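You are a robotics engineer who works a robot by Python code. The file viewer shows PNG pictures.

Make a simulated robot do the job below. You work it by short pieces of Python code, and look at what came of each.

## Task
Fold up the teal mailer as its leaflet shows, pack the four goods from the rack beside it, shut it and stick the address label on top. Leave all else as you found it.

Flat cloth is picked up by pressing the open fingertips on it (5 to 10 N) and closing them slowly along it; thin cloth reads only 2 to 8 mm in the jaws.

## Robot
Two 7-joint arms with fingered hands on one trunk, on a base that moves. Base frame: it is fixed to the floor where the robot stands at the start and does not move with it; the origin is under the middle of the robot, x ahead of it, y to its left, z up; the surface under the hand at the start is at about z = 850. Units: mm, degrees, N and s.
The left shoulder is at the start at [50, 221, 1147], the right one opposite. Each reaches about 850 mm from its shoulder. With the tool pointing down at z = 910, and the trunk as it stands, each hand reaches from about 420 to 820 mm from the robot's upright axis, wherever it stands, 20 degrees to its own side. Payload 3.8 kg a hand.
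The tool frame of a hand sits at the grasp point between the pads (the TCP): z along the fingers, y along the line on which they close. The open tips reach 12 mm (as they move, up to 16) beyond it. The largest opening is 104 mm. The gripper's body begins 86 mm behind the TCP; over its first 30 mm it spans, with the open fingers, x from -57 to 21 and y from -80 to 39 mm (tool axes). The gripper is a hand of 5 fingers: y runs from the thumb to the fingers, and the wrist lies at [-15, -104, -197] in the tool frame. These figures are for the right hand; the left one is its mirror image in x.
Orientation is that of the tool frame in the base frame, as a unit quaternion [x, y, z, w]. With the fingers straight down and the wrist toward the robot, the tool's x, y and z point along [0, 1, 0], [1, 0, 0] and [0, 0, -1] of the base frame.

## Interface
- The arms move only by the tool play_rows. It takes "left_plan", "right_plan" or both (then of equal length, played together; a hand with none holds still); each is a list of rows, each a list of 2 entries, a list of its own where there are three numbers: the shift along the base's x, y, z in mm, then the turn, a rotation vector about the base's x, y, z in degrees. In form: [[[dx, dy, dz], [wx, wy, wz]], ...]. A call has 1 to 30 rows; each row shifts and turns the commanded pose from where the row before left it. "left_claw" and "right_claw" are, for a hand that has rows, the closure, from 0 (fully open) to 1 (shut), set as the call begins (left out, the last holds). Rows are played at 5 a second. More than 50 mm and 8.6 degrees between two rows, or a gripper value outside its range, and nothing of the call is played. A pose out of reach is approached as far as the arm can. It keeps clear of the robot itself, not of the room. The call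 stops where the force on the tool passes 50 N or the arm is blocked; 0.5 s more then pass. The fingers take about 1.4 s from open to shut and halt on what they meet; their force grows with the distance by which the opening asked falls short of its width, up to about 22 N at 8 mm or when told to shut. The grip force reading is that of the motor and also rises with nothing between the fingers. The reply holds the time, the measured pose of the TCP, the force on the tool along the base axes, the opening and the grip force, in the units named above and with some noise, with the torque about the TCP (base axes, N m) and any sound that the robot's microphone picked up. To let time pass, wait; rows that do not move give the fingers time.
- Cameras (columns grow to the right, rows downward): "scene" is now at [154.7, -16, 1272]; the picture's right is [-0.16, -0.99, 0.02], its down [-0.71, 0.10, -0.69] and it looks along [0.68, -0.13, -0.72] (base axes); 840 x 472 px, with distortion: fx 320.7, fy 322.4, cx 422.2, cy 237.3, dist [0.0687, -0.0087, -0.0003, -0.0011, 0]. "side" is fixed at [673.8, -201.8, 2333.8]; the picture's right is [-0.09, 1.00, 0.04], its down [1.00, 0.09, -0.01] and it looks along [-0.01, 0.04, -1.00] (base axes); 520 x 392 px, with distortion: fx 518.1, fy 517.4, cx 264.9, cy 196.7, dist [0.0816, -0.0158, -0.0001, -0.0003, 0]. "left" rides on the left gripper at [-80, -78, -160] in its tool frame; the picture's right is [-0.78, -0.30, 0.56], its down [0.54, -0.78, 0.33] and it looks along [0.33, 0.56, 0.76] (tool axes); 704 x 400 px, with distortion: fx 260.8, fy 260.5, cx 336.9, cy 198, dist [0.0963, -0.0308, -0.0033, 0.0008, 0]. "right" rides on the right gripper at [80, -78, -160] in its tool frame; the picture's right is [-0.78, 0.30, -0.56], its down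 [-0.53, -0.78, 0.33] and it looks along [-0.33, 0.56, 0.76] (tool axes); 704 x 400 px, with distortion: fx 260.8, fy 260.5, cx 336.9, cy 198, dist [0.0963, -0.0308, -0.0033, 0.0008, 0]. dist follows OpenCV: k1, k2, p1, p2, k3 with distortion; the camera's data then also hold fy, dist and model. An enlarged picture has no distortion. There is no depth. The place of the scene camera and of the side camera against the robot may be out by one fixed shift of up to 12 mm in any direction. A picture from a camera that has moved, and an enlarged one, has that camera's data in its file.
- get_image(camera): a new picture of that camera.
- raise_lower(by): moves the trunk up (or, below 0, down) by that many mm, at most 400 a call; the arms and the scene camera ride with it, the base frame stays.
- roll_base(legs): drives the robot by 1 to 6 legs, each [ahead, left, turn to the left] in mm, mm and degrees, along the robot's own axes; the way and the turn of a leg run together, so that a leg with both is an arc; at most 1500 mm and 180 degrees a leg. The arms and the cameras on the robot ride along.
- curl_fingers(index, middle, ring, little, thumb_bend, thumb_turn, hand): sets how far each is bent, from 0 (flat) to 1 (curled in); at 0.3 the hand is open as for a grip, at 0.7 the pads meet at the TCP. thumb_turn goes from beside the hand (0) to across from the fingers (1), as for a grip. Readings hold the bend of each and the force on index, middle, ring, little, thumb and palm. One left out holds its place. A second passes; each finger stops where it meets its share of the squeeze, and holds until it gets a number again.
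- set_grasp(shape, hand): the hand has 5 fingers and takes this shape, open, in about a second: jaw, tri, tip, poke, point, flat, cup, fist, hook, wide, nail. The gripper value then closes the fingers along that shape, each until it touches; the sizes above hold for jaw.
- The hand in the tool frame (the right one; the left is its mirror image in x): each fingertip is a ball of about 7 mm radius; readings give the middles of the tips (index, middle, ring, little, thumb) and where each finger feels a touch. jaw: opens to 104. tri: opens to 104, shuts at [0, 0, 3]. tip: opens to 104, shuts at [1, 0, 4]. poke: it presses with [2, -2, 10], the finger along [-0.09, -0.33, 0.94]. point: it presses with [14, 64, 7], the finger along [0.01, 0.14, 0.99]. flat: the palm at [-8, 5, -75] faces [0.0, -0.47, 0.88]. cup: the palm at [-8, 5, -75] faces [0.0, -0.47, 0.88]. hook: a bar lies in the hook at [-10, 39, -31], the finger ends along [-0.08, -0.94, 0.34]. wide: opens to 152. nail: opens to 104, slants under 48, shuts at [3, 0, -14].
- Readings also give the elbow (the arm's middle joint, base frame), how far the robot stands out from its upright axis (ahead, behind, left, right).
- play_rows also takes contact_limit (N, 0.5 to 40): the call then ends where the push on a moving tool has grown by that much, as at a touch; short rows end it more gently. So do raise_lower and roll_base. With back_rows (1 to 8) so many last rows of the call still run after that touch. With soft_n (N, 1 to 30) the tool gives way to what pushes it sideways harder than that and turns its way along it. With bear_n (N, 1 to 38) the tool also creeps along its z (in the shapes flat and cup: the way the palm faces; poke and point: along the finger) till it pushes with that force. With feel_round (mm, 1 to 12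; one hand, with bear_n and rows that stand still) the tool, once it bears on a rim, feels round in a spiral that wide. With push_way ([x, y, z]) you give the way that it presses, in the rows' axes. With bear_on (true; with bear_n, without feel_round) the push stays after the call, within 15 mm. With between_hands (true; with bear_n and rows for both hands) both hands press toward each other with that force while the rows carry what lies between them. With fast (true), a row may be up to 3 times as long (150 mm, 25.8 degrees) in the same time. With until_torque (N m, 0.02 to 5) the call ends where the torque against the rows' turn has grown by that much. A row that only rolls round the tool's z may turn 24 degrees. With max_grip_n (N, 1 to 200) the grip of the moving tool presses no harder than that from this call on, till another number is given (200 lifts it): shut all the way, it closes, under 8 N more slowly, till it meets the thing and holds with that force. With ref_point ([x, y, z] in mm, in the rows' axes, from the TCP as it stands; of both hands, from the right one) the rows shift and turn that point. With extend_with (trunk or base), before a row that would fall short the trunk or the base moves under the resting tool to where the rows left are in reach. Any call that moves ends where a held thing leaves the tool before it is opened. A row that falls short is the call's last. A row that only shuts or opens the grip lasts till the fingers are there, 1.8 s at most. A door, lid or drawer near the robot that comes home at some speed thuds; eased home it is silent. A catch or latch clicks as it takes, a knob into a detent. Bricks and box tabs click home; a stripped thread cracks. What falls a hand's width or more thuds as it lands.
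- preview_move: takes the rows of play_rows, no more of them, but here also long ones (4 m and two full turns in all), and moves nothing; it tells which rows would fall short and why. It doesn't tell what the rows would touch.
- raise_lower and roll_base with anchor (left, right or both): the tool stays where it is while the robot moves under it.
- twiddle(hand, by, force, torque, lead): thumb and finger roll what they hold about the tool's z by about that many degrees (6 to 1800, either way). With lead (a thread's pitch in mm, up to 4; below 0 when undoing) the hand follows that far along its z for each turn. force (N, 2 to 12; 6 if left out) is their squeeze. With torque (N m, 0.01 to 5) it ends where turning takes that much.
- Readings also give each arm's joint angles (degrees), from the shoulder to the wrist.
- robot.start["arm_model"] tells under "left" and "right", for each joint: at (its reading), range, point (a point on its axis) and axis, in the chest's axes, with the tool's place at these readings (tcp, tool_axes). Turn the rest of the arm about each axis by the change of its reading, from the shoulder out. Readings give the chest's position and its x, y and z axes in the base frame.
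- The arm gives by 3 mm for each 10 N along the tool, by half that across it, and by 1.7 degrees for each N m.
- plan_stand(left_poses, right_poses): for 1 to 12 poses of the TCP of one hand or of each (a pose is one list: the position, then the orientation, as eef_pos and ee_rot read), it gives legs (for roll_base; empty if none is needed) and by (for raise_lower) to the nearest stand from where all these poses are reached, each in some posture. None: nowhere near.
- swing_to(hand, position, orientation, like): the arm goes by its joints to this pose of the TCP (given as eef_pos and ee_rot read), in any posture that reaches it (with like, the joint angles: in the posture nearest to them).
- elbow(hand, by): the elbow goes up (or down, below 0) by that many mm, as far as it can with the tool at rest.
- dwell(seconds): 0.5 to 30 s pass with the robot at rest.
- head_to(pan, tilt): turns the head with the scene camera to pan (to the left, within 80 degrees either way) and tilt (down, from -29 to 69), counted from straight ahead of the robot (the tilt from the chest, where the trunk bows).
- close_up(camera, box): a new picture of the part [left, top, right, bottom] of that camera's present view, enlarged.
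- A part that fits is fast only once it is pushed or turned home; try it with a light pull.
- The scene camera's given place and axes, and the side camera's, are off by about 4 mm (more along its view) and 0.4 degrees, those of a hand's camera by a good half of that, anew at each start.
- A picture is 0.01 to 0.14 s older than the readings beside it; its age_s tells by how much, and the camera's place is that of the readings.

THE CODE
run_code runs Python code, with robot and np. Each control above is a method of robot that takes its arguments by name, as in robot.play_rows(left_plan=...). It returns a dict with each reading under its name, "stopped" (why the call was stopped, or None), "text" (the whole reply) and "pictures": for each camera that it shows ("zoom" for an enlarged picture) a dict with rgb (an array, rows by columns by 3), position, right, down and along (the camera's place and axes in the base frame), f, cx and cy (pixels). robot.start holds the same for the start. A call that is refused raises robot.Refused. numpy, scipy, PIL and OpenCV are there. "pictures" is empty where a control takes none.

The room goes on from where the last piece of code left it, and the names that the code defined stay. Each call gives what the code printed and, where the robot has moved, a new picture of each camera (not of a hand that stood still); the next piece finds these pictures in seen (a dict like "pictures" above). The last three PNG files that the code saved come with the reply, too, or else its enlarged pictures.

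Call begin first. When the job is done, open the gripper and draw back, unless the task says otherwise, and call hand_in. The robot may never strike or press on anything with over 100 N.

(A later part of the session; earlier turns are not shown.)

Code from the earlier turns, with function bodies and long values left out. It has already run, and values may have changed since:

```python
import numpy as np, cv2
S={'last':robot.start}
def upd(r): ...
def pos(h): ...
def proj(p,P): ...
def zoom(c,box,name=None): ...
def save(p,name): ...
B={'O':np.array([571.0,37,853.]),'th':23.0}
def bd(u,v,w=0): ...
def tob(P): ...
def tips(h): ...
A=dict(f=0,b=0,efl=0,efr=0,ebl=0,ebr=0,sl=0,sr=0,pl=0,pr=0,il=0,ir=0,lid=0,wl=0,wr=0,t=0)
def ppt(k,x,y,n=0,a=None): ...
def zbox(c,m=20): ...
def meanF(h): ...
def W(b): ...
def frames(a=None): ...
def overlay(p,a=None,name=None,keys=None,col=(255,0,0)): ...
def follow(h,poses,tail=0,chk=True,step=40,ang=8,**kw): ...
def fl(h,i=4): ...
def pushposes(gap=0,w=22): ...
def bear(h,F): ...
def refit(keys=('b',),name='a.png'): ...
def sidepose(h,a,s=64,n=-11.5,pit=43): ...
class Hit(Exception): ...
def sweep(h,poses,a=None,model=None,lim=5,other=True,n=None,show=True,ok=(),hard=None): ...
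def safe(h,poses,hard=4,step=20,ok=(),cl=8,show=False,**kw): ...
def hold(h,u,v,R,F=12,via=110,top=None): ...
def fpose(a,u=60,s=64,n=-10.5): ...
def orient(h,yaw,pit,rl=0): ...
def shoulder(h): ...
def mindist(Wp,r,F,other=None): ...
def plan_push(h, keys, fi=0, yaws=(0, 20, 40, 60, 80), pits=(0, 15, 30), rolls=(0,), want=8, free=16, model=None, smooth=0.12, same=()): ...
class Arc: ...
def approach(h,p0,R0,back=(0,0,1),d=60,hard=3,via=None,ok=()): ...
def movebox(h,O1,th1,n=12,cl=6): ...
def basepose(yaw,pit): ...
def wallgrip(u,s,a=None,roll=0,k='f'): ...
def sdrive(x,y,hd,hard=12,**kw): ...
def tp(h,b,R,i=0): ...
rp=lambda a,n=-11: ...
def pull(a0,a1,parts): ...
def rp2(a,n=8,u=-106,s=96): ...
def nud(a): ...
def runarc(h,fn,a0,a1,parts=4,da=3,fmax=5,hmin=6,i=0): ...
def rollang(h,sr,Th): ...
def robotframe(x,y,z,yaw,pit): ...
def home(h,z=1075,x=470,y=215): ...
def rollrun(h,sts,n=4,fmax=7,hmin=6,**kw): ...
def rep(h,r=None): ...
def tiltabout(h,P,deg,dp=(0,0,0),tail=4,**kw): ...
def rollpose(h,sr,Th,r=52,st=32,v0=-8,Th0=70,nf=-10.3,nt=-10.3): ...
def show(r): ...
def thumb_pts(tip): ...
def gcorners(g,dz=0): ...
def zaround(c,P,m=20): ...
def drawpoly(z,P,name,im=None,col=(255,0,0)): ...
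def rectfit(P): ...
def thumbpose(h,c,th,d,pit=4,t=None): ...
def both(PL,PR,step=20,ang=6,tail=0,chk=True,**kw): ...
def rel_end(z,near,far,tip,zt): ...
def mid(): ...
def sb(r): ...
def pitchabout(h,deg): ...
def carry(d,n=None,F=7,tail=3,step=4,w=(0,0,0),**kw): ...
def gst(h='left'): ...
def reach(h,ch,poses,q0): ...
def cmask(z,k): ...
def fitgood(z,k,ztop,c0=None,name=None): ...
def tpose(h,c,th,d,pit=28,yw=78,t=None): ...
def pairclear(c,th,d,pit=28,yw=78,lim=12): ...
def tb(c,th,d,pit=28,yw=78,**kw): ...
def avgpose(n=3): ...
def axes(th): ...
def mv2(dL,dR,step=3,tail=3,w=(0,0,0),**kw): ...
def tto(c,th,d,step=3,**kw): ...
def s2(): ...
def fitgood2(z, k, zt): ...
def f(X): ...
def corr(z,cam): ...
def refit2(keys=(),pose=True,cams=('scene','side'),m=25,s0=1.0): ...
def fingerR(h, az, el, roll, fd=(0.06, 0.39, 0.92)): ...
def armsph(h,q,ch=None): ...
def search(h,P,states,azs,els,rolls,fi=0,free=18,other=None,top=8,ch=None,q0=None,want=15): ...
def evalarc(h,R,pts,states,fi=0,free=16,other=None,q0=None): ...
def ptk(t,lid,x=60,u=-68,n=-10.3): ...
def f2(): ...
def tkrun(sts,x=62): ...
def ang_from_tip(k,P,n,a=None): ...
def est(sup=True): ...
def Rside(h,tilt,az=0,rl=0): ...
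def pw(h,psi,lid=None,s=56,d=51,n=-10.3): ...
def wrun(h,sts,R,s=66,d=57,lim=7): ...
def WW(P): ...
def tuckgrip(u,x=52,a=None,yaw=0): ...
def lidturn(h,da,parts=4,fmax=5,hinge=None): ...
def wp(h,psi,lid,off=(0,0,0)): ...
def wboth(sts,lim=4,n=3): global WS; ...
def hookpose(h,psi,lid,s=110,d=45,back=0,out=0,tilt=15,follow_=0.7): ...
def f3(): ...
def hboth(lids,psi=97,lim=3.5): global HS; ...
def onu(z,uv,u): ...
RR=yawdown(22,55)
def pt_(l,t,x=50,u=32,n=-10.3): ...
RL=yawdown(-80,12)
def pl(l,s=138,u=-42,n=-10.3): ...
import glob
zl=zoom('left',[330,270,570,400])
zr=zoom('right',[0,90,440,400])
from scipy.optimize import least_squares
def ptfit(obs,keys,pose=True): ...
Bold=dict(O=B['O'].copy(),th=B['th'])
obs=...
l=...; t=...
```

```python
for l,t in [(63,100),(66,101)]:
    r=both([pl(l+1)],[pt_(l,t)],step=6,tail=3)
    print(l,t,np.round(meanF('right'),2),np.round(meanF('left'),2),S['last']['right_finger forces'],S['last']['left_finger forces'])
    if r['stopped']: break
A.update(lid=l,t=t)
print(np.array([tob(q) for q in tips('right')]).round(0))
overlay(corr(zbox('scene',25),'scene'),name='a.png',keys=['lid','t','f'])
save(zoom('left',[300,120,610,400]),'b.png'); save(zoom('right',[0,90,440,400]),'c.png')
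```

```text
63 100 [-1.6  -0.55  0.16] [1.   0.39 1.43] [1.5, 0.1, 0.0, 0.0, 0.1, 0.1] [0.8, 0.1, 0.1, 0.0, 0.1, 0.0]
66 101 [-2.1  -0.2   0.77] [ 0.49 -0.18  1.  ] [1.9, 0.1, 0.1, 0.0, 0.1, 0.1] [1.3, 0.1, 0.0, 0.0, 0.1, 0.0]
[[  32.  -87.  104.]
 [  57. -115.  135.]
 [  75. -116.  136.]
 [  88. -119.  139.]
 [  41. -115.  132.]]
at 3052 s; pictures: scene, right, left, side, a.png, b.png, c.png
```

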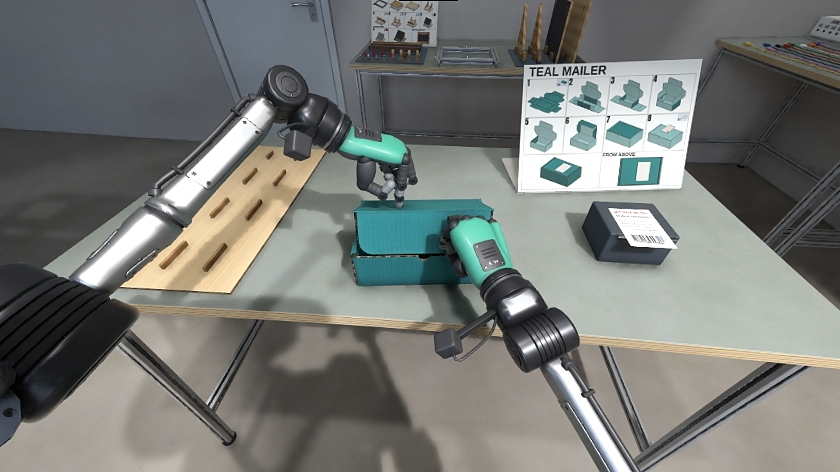

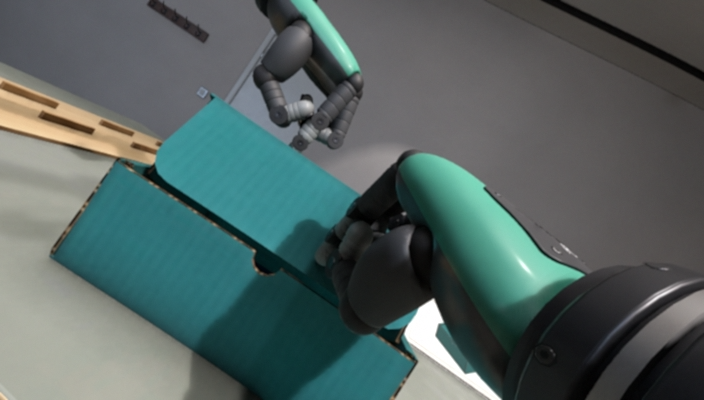

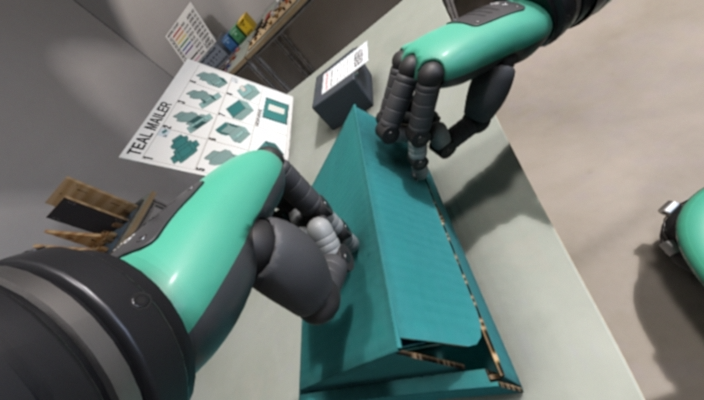

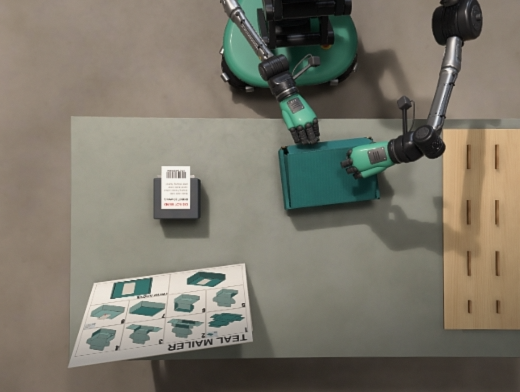

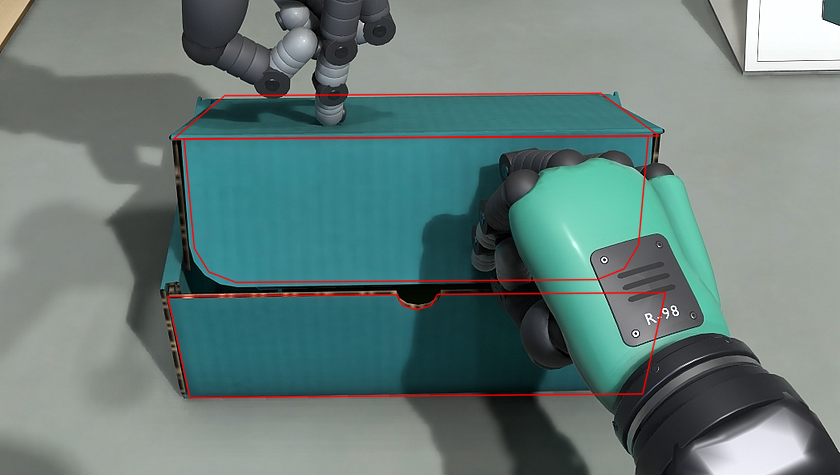

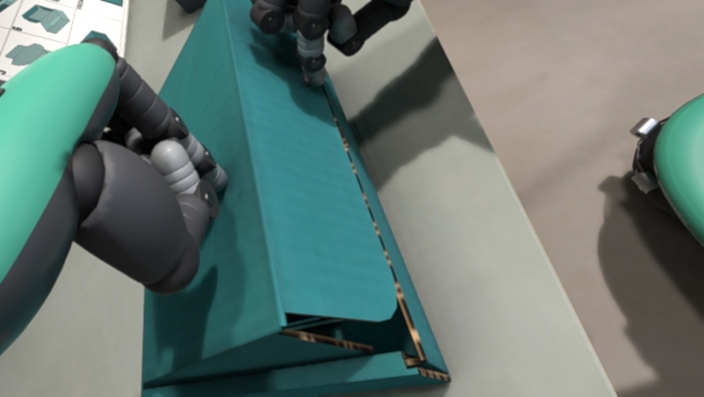

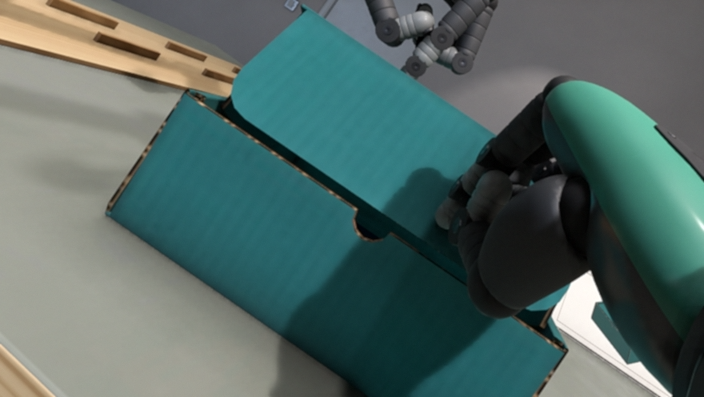

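```python
for l,t in [(66,106)]:
    r=both([pl(l+1)],[pt_(l,t)],step=4,tail=3)
    print(l,t,np.round(meanF('right'),2),np.round(meanF('left'),2),S['last']['right_finger forces'],S['last']['left_finger forces'])
A.update(lid=l,t=t)
print(np.array([tob(q) for q in tips('right')]).round(0))
overlay(corr(zbox('scene',25),'scene'),name='a.png',keys=['lid','t','f'])
save(zoom('left',[370,150,560,400]),'b.png'); save(zoom('right',[40,90,440,400]),'c.png')
```

```text
66 106 [-1.84  0.1   0.39] [0.21 0.01 0.74] [2.1, 0.0, 0.1, 0.1, 0.0, 0.0] [1.0, 0.0, 0.0, 0.0, 0.0, 0.0]
[[  35.  -81.  104.]
 [  61. -109.  135.]
 [  78. -111.  136.]
 [  92. -114.  138.]
 [  44. -110.  131.]]
at 3053 s; pictures: scene, right, side, a.png, b.png, c.png
```

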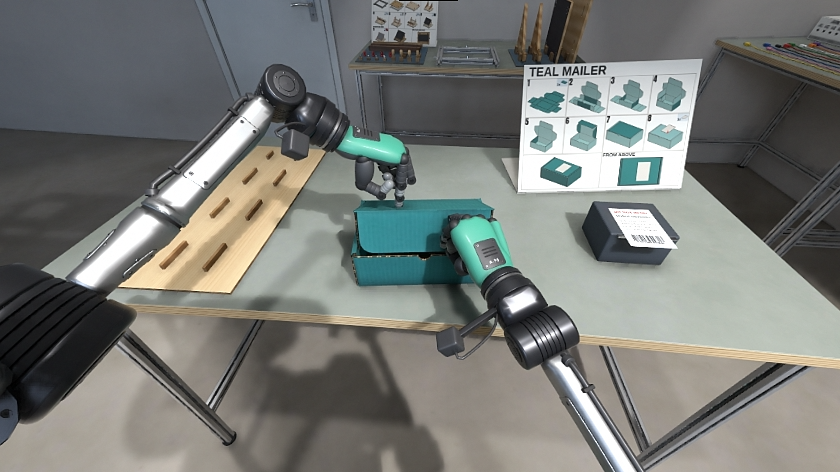

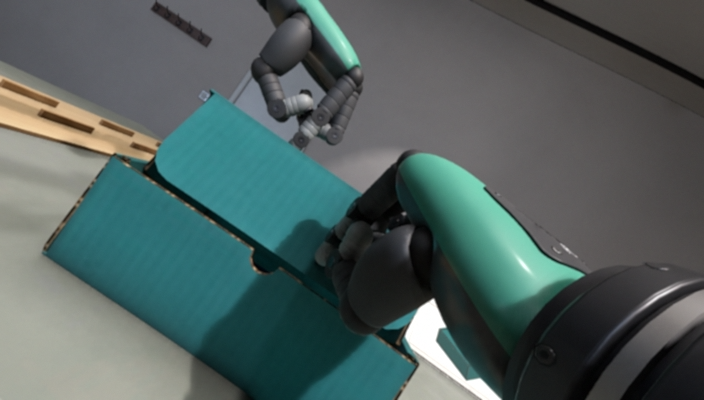

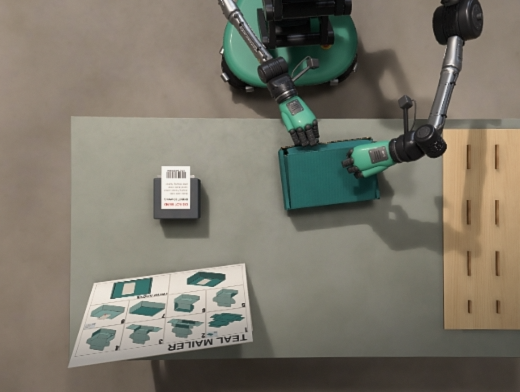

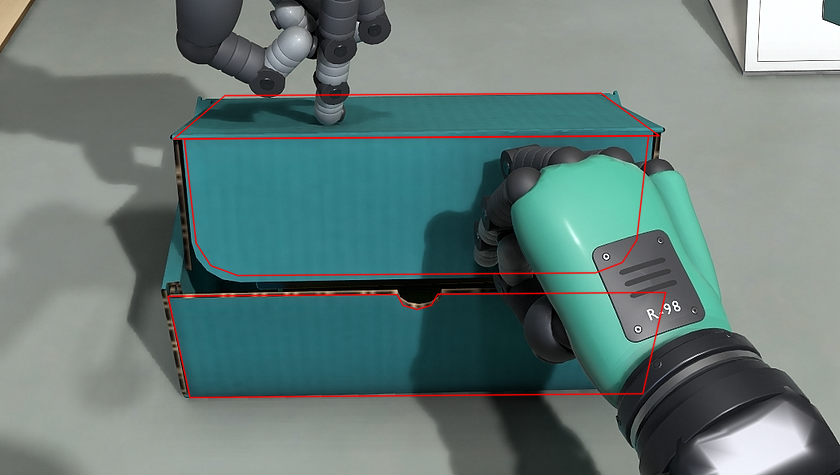

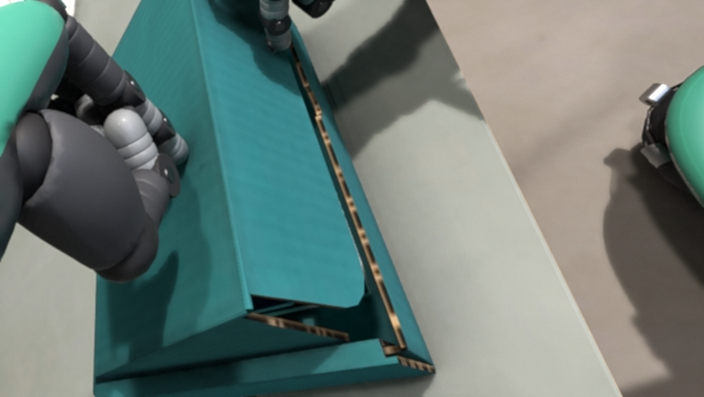

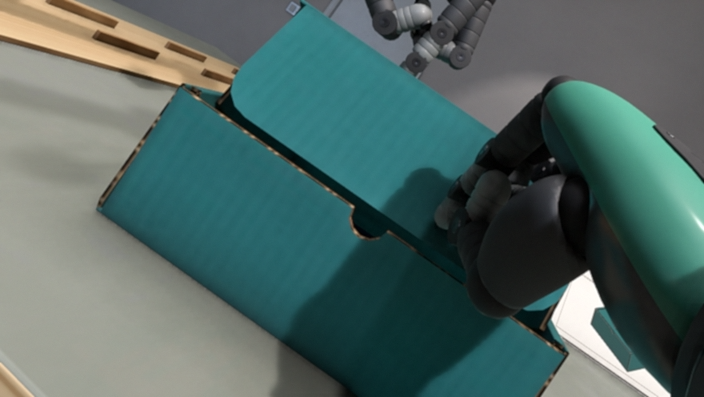

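```python
for l,t,x in [(68.5,106.5,49),(71,107,47)]:
    r=both([pl(l+1)],[pt_(l,t,x=x)],step=4,tail=3)
    print(l,t,np.round(meanF('right'),2),np.round(meanF('left'),2),S['last']['right_finger forces'],S['last']['left_finger forces'])
    if r['stopped'] or np.linalg.norm(meanF('left'))>3.5: break
A.update(lid=l,t=t)
print(np.array([tob(q) for q in tips('right')]).round(0))
overlay(corr(zbox('scene',25),'scene'),name='a.png',keys=['lid','t','f'])
save(zoom('left',[370,150,560,400]),'b.png'); save(zoom('right',[40,90,440,400]),'c.png')
```

```text
68.5 106.5 [-1.87 -1.07  0.63] [ 0.25 -0.05  0.49] [1.7, 0.0, 0.1, 0.0, 0.0, 0.1] [1.0, 0.1, 0.0, 0.1, 0.1, 0.0]
71 107 [-2.75 -0.31 -0.5 ] [ 1.43 -0.13  1.64] [2.4, 0.1, 0.0, 0.0, 0.0, 0.0] [1.6, 0.1, 0.1, 0.0, 0.0, 0.0]
[[  34.  -83.   92.]
 [  60. -111.  122.]
 [  77. -112.  123.]
 [  91. -115.  126.]
 [  43. -111.  119.]]
at 3056 s; pictures: scene, right, left, side, a.png, b.png, c.png
```

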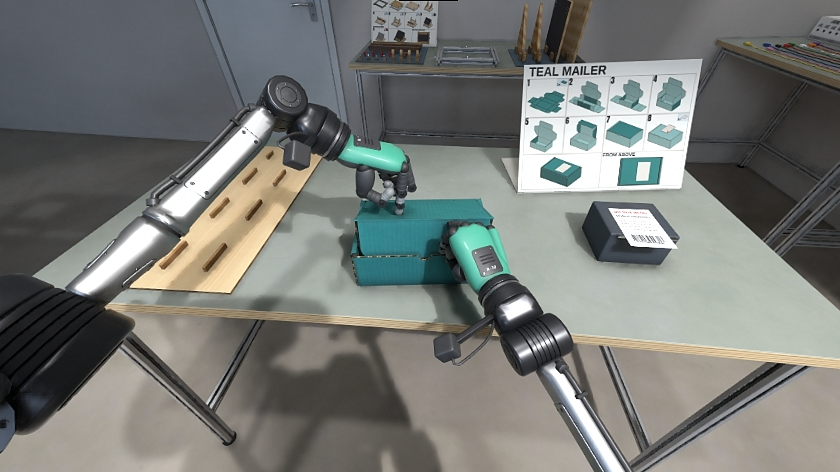

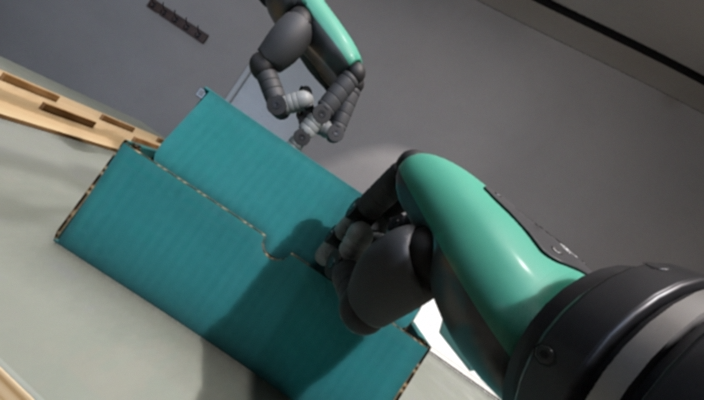

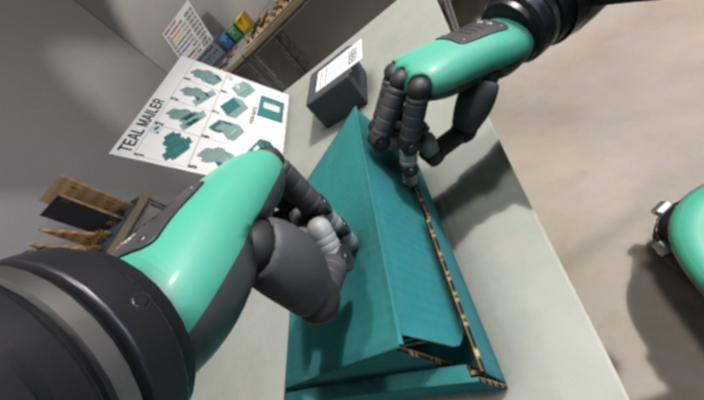

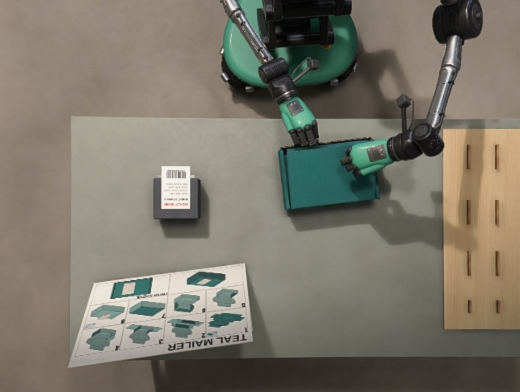

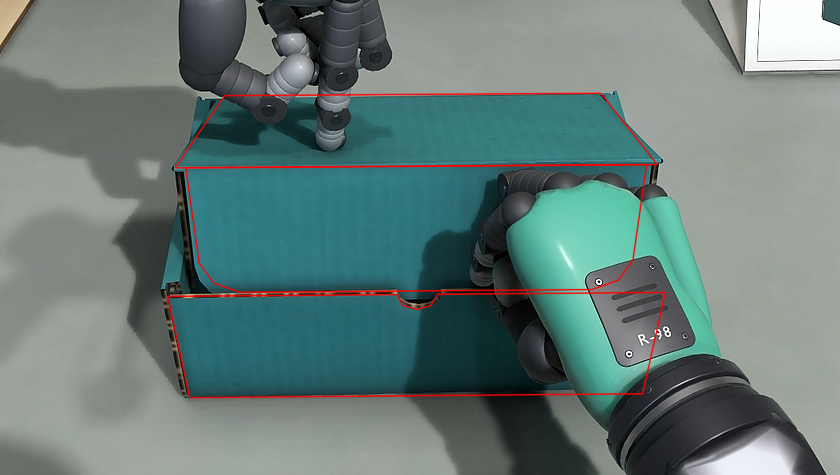

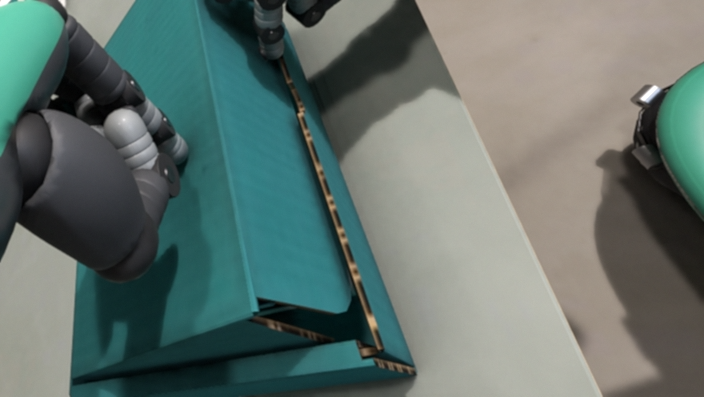

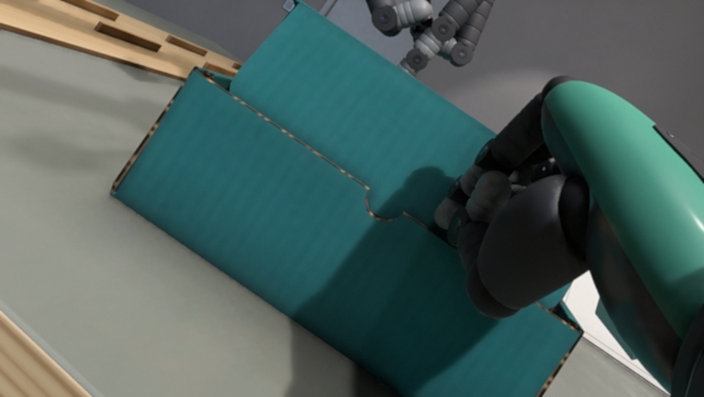

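```python
p0=pos('right')
r=both([pl(75)],[(p0+bd(0,-1,1),RR)],step=4,tail=2)
print(np.round(meanF('right'),2),np.round(meanF('left'),2))
r=follow('right',[(p0+bd(0,-12,4),RR)],step=3,tail=2)
print(np.round(meanF('right'),2),np.round(meanF('left'),2))
r=follow('right',[(p0+bd(0,-45,20),RR)],step=15,tail=2)
print(np.round(meanF('right'),2),np.round(meanF('left'),2))
A.update(lid=74,t=100)
overlay(corr(zbox('scene',25),'scene'),name='a.png',keys=['lid','t','f'])
save(zoom('left',[370,150,560,400]),'b.png'); save(zoom('right',[40,90,440,400]),'c.png')
```

```text
[-1.75 -0.62 -0.53] [ 1.15 -0.29  1.57]
[ 0.05 -0.36  0.32] [-0.12  0.22  0.  ]
[-0.31  0.09  0.12] [0.03 0.22 0.16]
at 3060 s; pictures: scene, right, left, side, a.png, b.png, c.png
```

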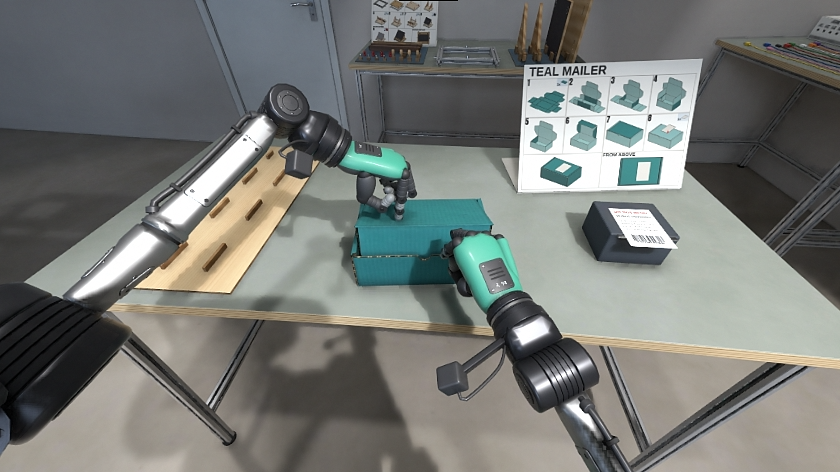

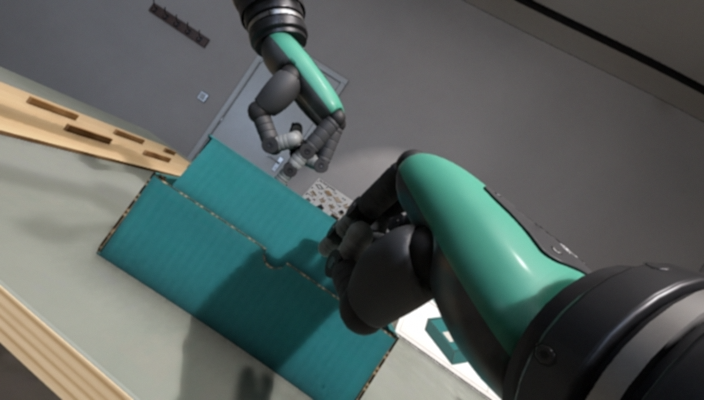

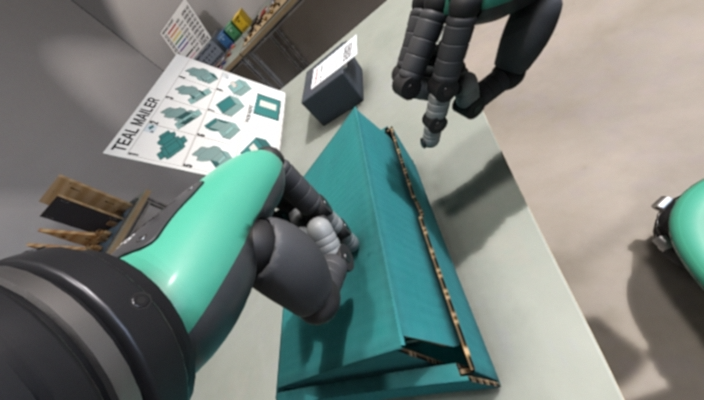

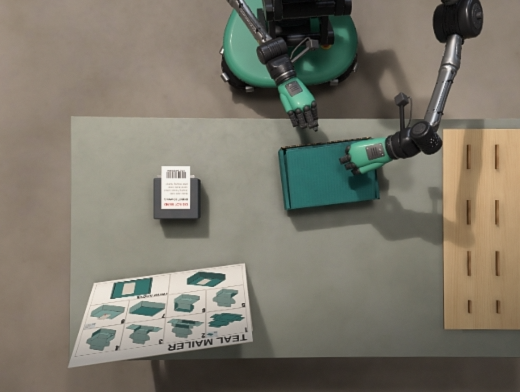

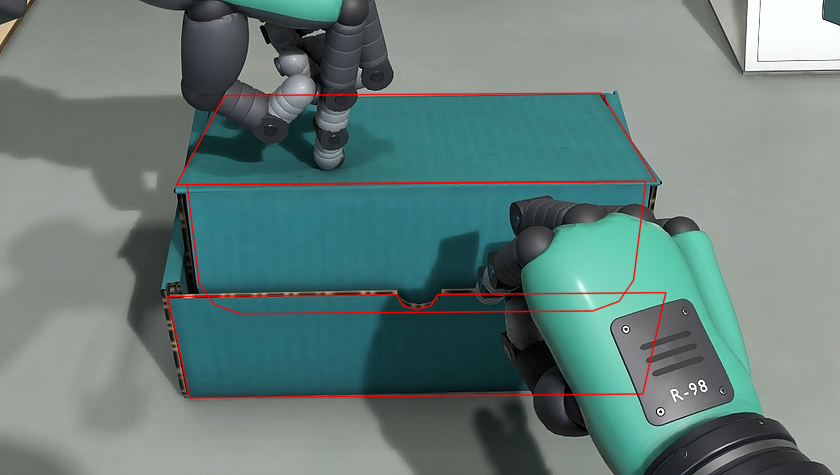

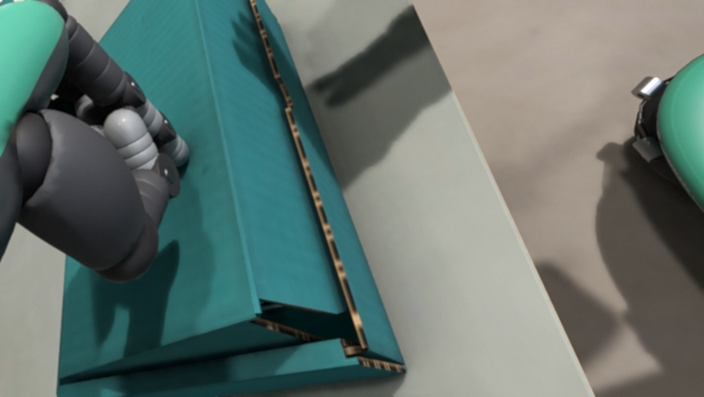

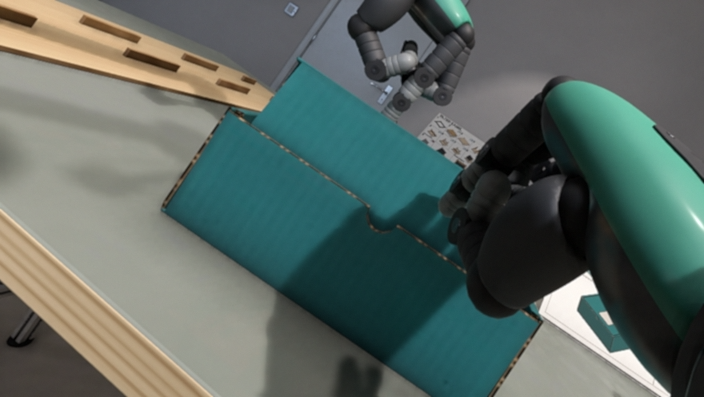

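```python
for l in [79,83,86,89,91,92.5]:
    r=follow('left',[pl(l)],step=4,tail=3)
    F=meanF('left'); print(l,np.round(F,2),S['last']['left_finger forces'],tob(tips('left')[0]).round(1))
    if r['stopped'] or np.linalg.norm(F)>5: break
A.update(lid=l,t=92)
overlay(corr(zbox('scene',25),'scene'),name='a.png',keys=['lid','f'])
save(zoom('left',[230,80,560,400]),'b.png'); save(zoom('right',[40,90,440,400]),'c.png')
```

```text
79 [0.89 1.05 2.13] [2.3, 0.0, 0.0, 0.0, 0.0, 0.1] [-41.8 -44.9 126.2]
83 [ 0.13 -0.17  2.29] [2.3, 0.1, 0.0, 0.0, 0.1, 0.0] [-39.  -45.9 113.9]
86 [ 0.03 -0.18  0.72] [0.0, 0.0, 0.0, 0.0, 0.0, 0.0] [-42.7 -48.9 109. ]
89 [ 0.51 -0.1   1.51] [1.6, 0.1, 0.1, 0.0, 0.0, 0.1] [-40.2 -49.4 102.4]
91 [ 0.13 -0.19  1.11] [1.5, 0.0, 0.0, 0.0, 0.0, 0.0] [-43.5 -52.9  99. ]
92.5 [-0.28  0.11  0.72] [1.5, 0.0, 0.0, 0.0, 0.0, 0.1] [-44.  -50.8  92.5]
at 3069 s; pictures: scene, left, side, a.png, b.png, c.png
```

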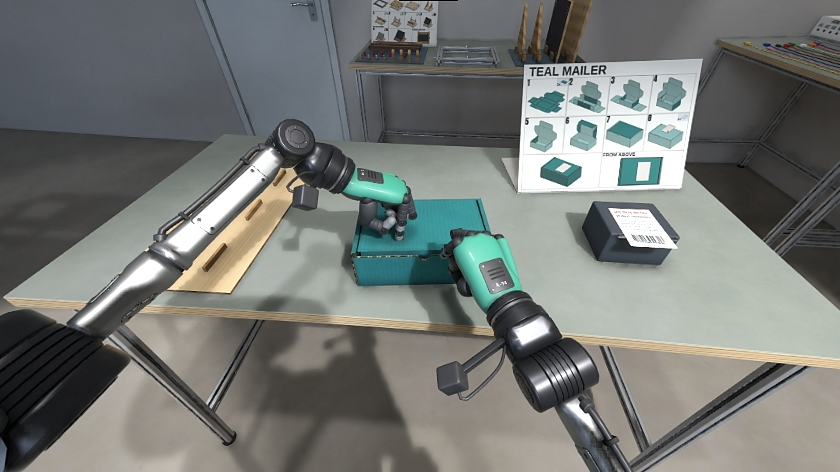

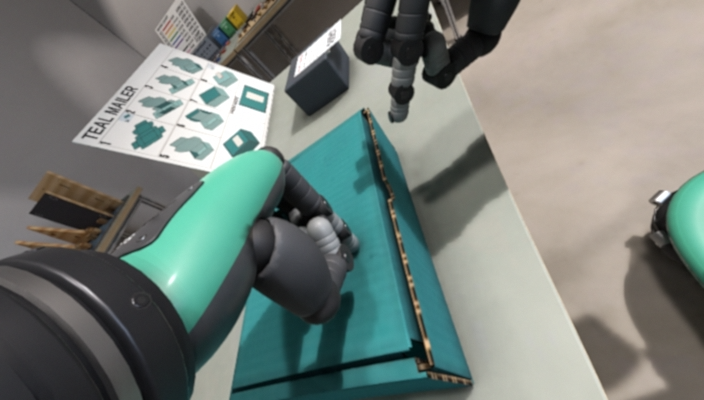

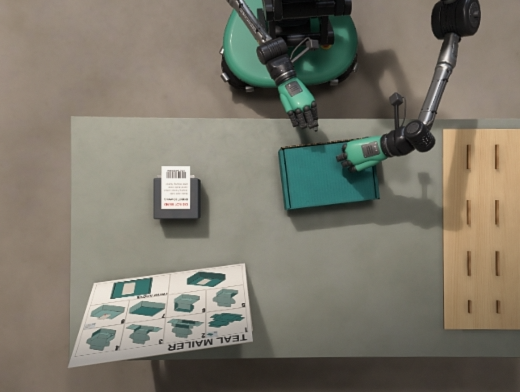

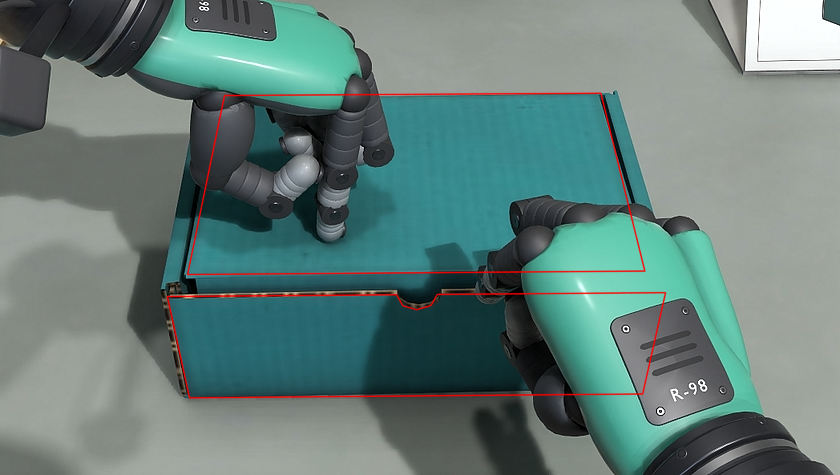

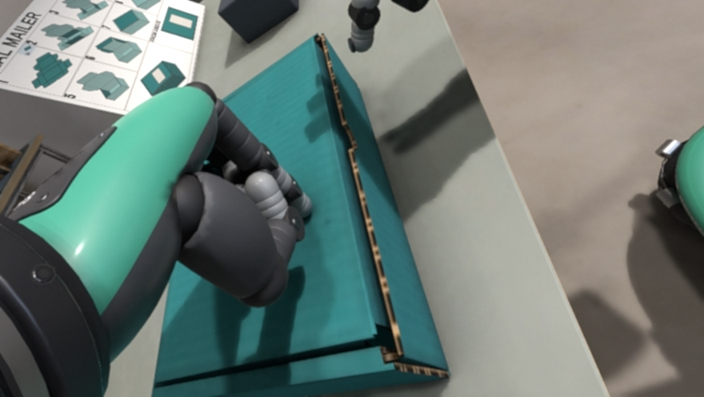

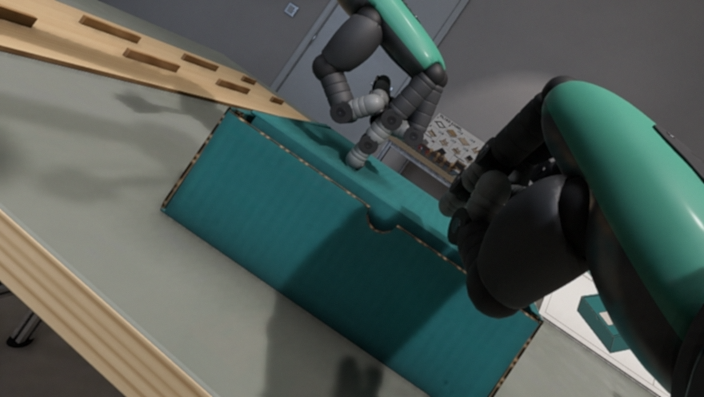

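```python
p0=pos('left')
for d in [1.5,3,4.5,6,7.5,9]:
    r=follow('left',[(p0+[0,0,-d],RL)],step=2,tail=3)
    F=meanF('left'); print(d,np.round(F,2),S['last']['left_finger forces'],tob(tips('left')[0]).round(1))
    if r['stopped'] or F[2]>4.5: break
save(zbox('scene',25),'a.png')
save(zoom('left',[230,80,560,400]),'b.png'); save(zoom('right',[40,90,440,400]),'c.png')
```

```text
1.5 [0.15 0.3  1.52] [1.5, 0.0, 0.0, 0.1, 0.0, 0.0] [-39.6 -48.5  92.5]
3 [ 0.08 -0.24  0.82] [1.4, 0.0, 0.0, 0.0, 0.0, 0.0] [-46.2 -51.8  89.3]
4.5 [ 0.12 -0.2   1.  ] [0.1, 0.0, 0.0, 0.0, 0.1, 0.1] [-43.4 -49.6  88.3]
6 [-0.15  0.28  0.87] [0.7, 0.0, 0.1, 0.0, 0.0, 0.0] [-44.4 -48.9  88.6]
7.5 [-0.75  0.47  1.39] [1.5, 0.0, 0.1, 0.1, 0.1, 0.1] [-42.5 -48.6  84.2]
9 [0.34 0.31 2.06] [2.1, 0.0, 0.0, 0.0, 0.1, 0.0] [-40.  -49.2  85.7]
at 3077 s; pictures: scene, left, side, a.png, b.png, c.png
```

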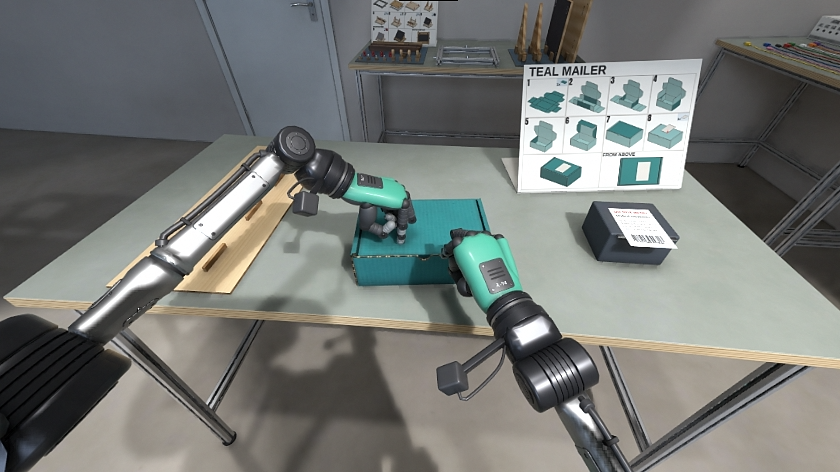

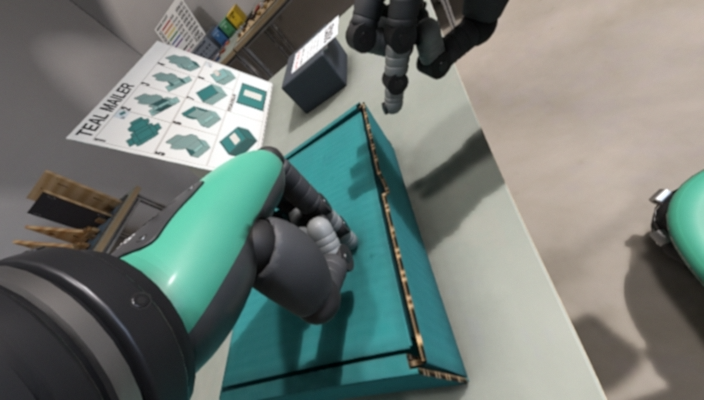

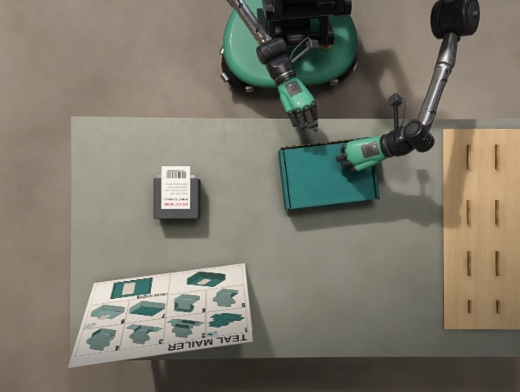

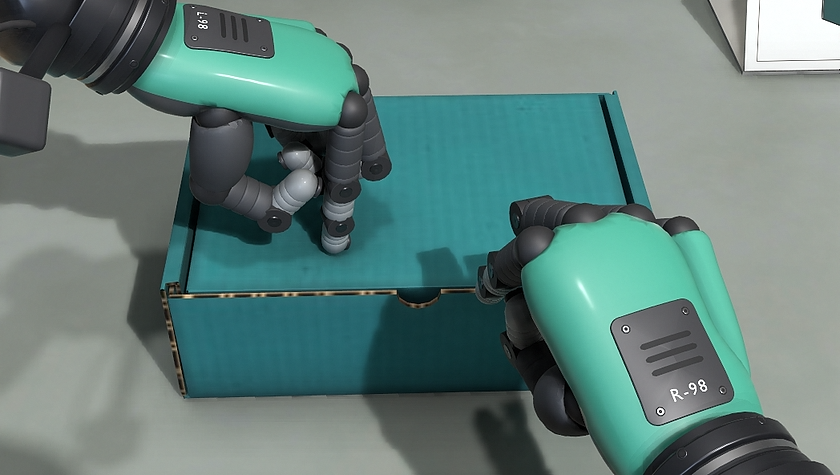

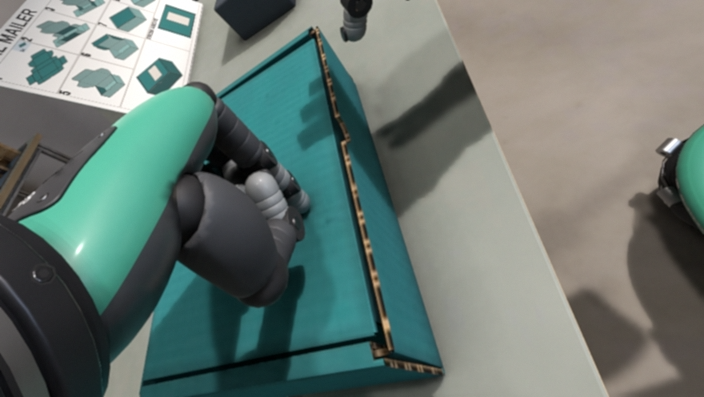

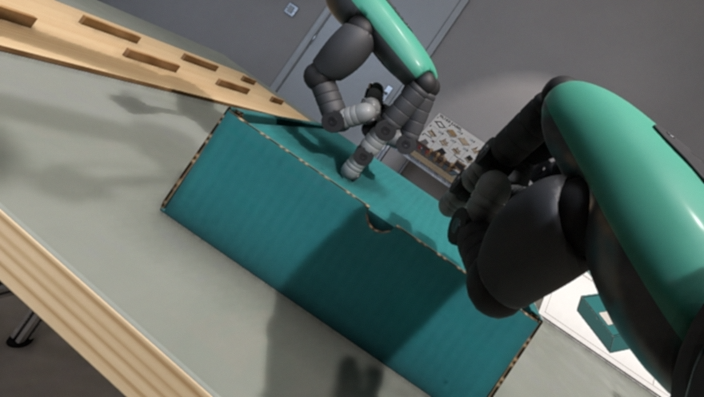

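```python
r=upd(robot.dwell(seconds=10)); print(np.round(meanF('left'),2))
p0=pos('left')
r=follow('left',[(p0+[0,0,10],RL)],step=2,tail=3); print(np.round(meanF('left'),2),S['last']['left_finger forces'])
r=follow('left',[(p0+[0,0,40],RL)],step=10,tail=3); print(np.round(meanF('left'),2))
r=upd(robot.dwell(seconds=3))
save(zbox('scene',25),'a.png')
save(zoom('left',[230,80,560,400]),'b.png'); save(zoom('right',[40,90,440,400]),'c.png')
```

```text
[ 0.15 -0.34  2.31]
[-0.04  0.11  0.18] [0.0, 0.1, 0.0, 0.1, 0.0, 0.0]
[-0.01  0.17  0.46]
at 3093 s; pictures: scene, left, side, a.png, b.png, c.png
```

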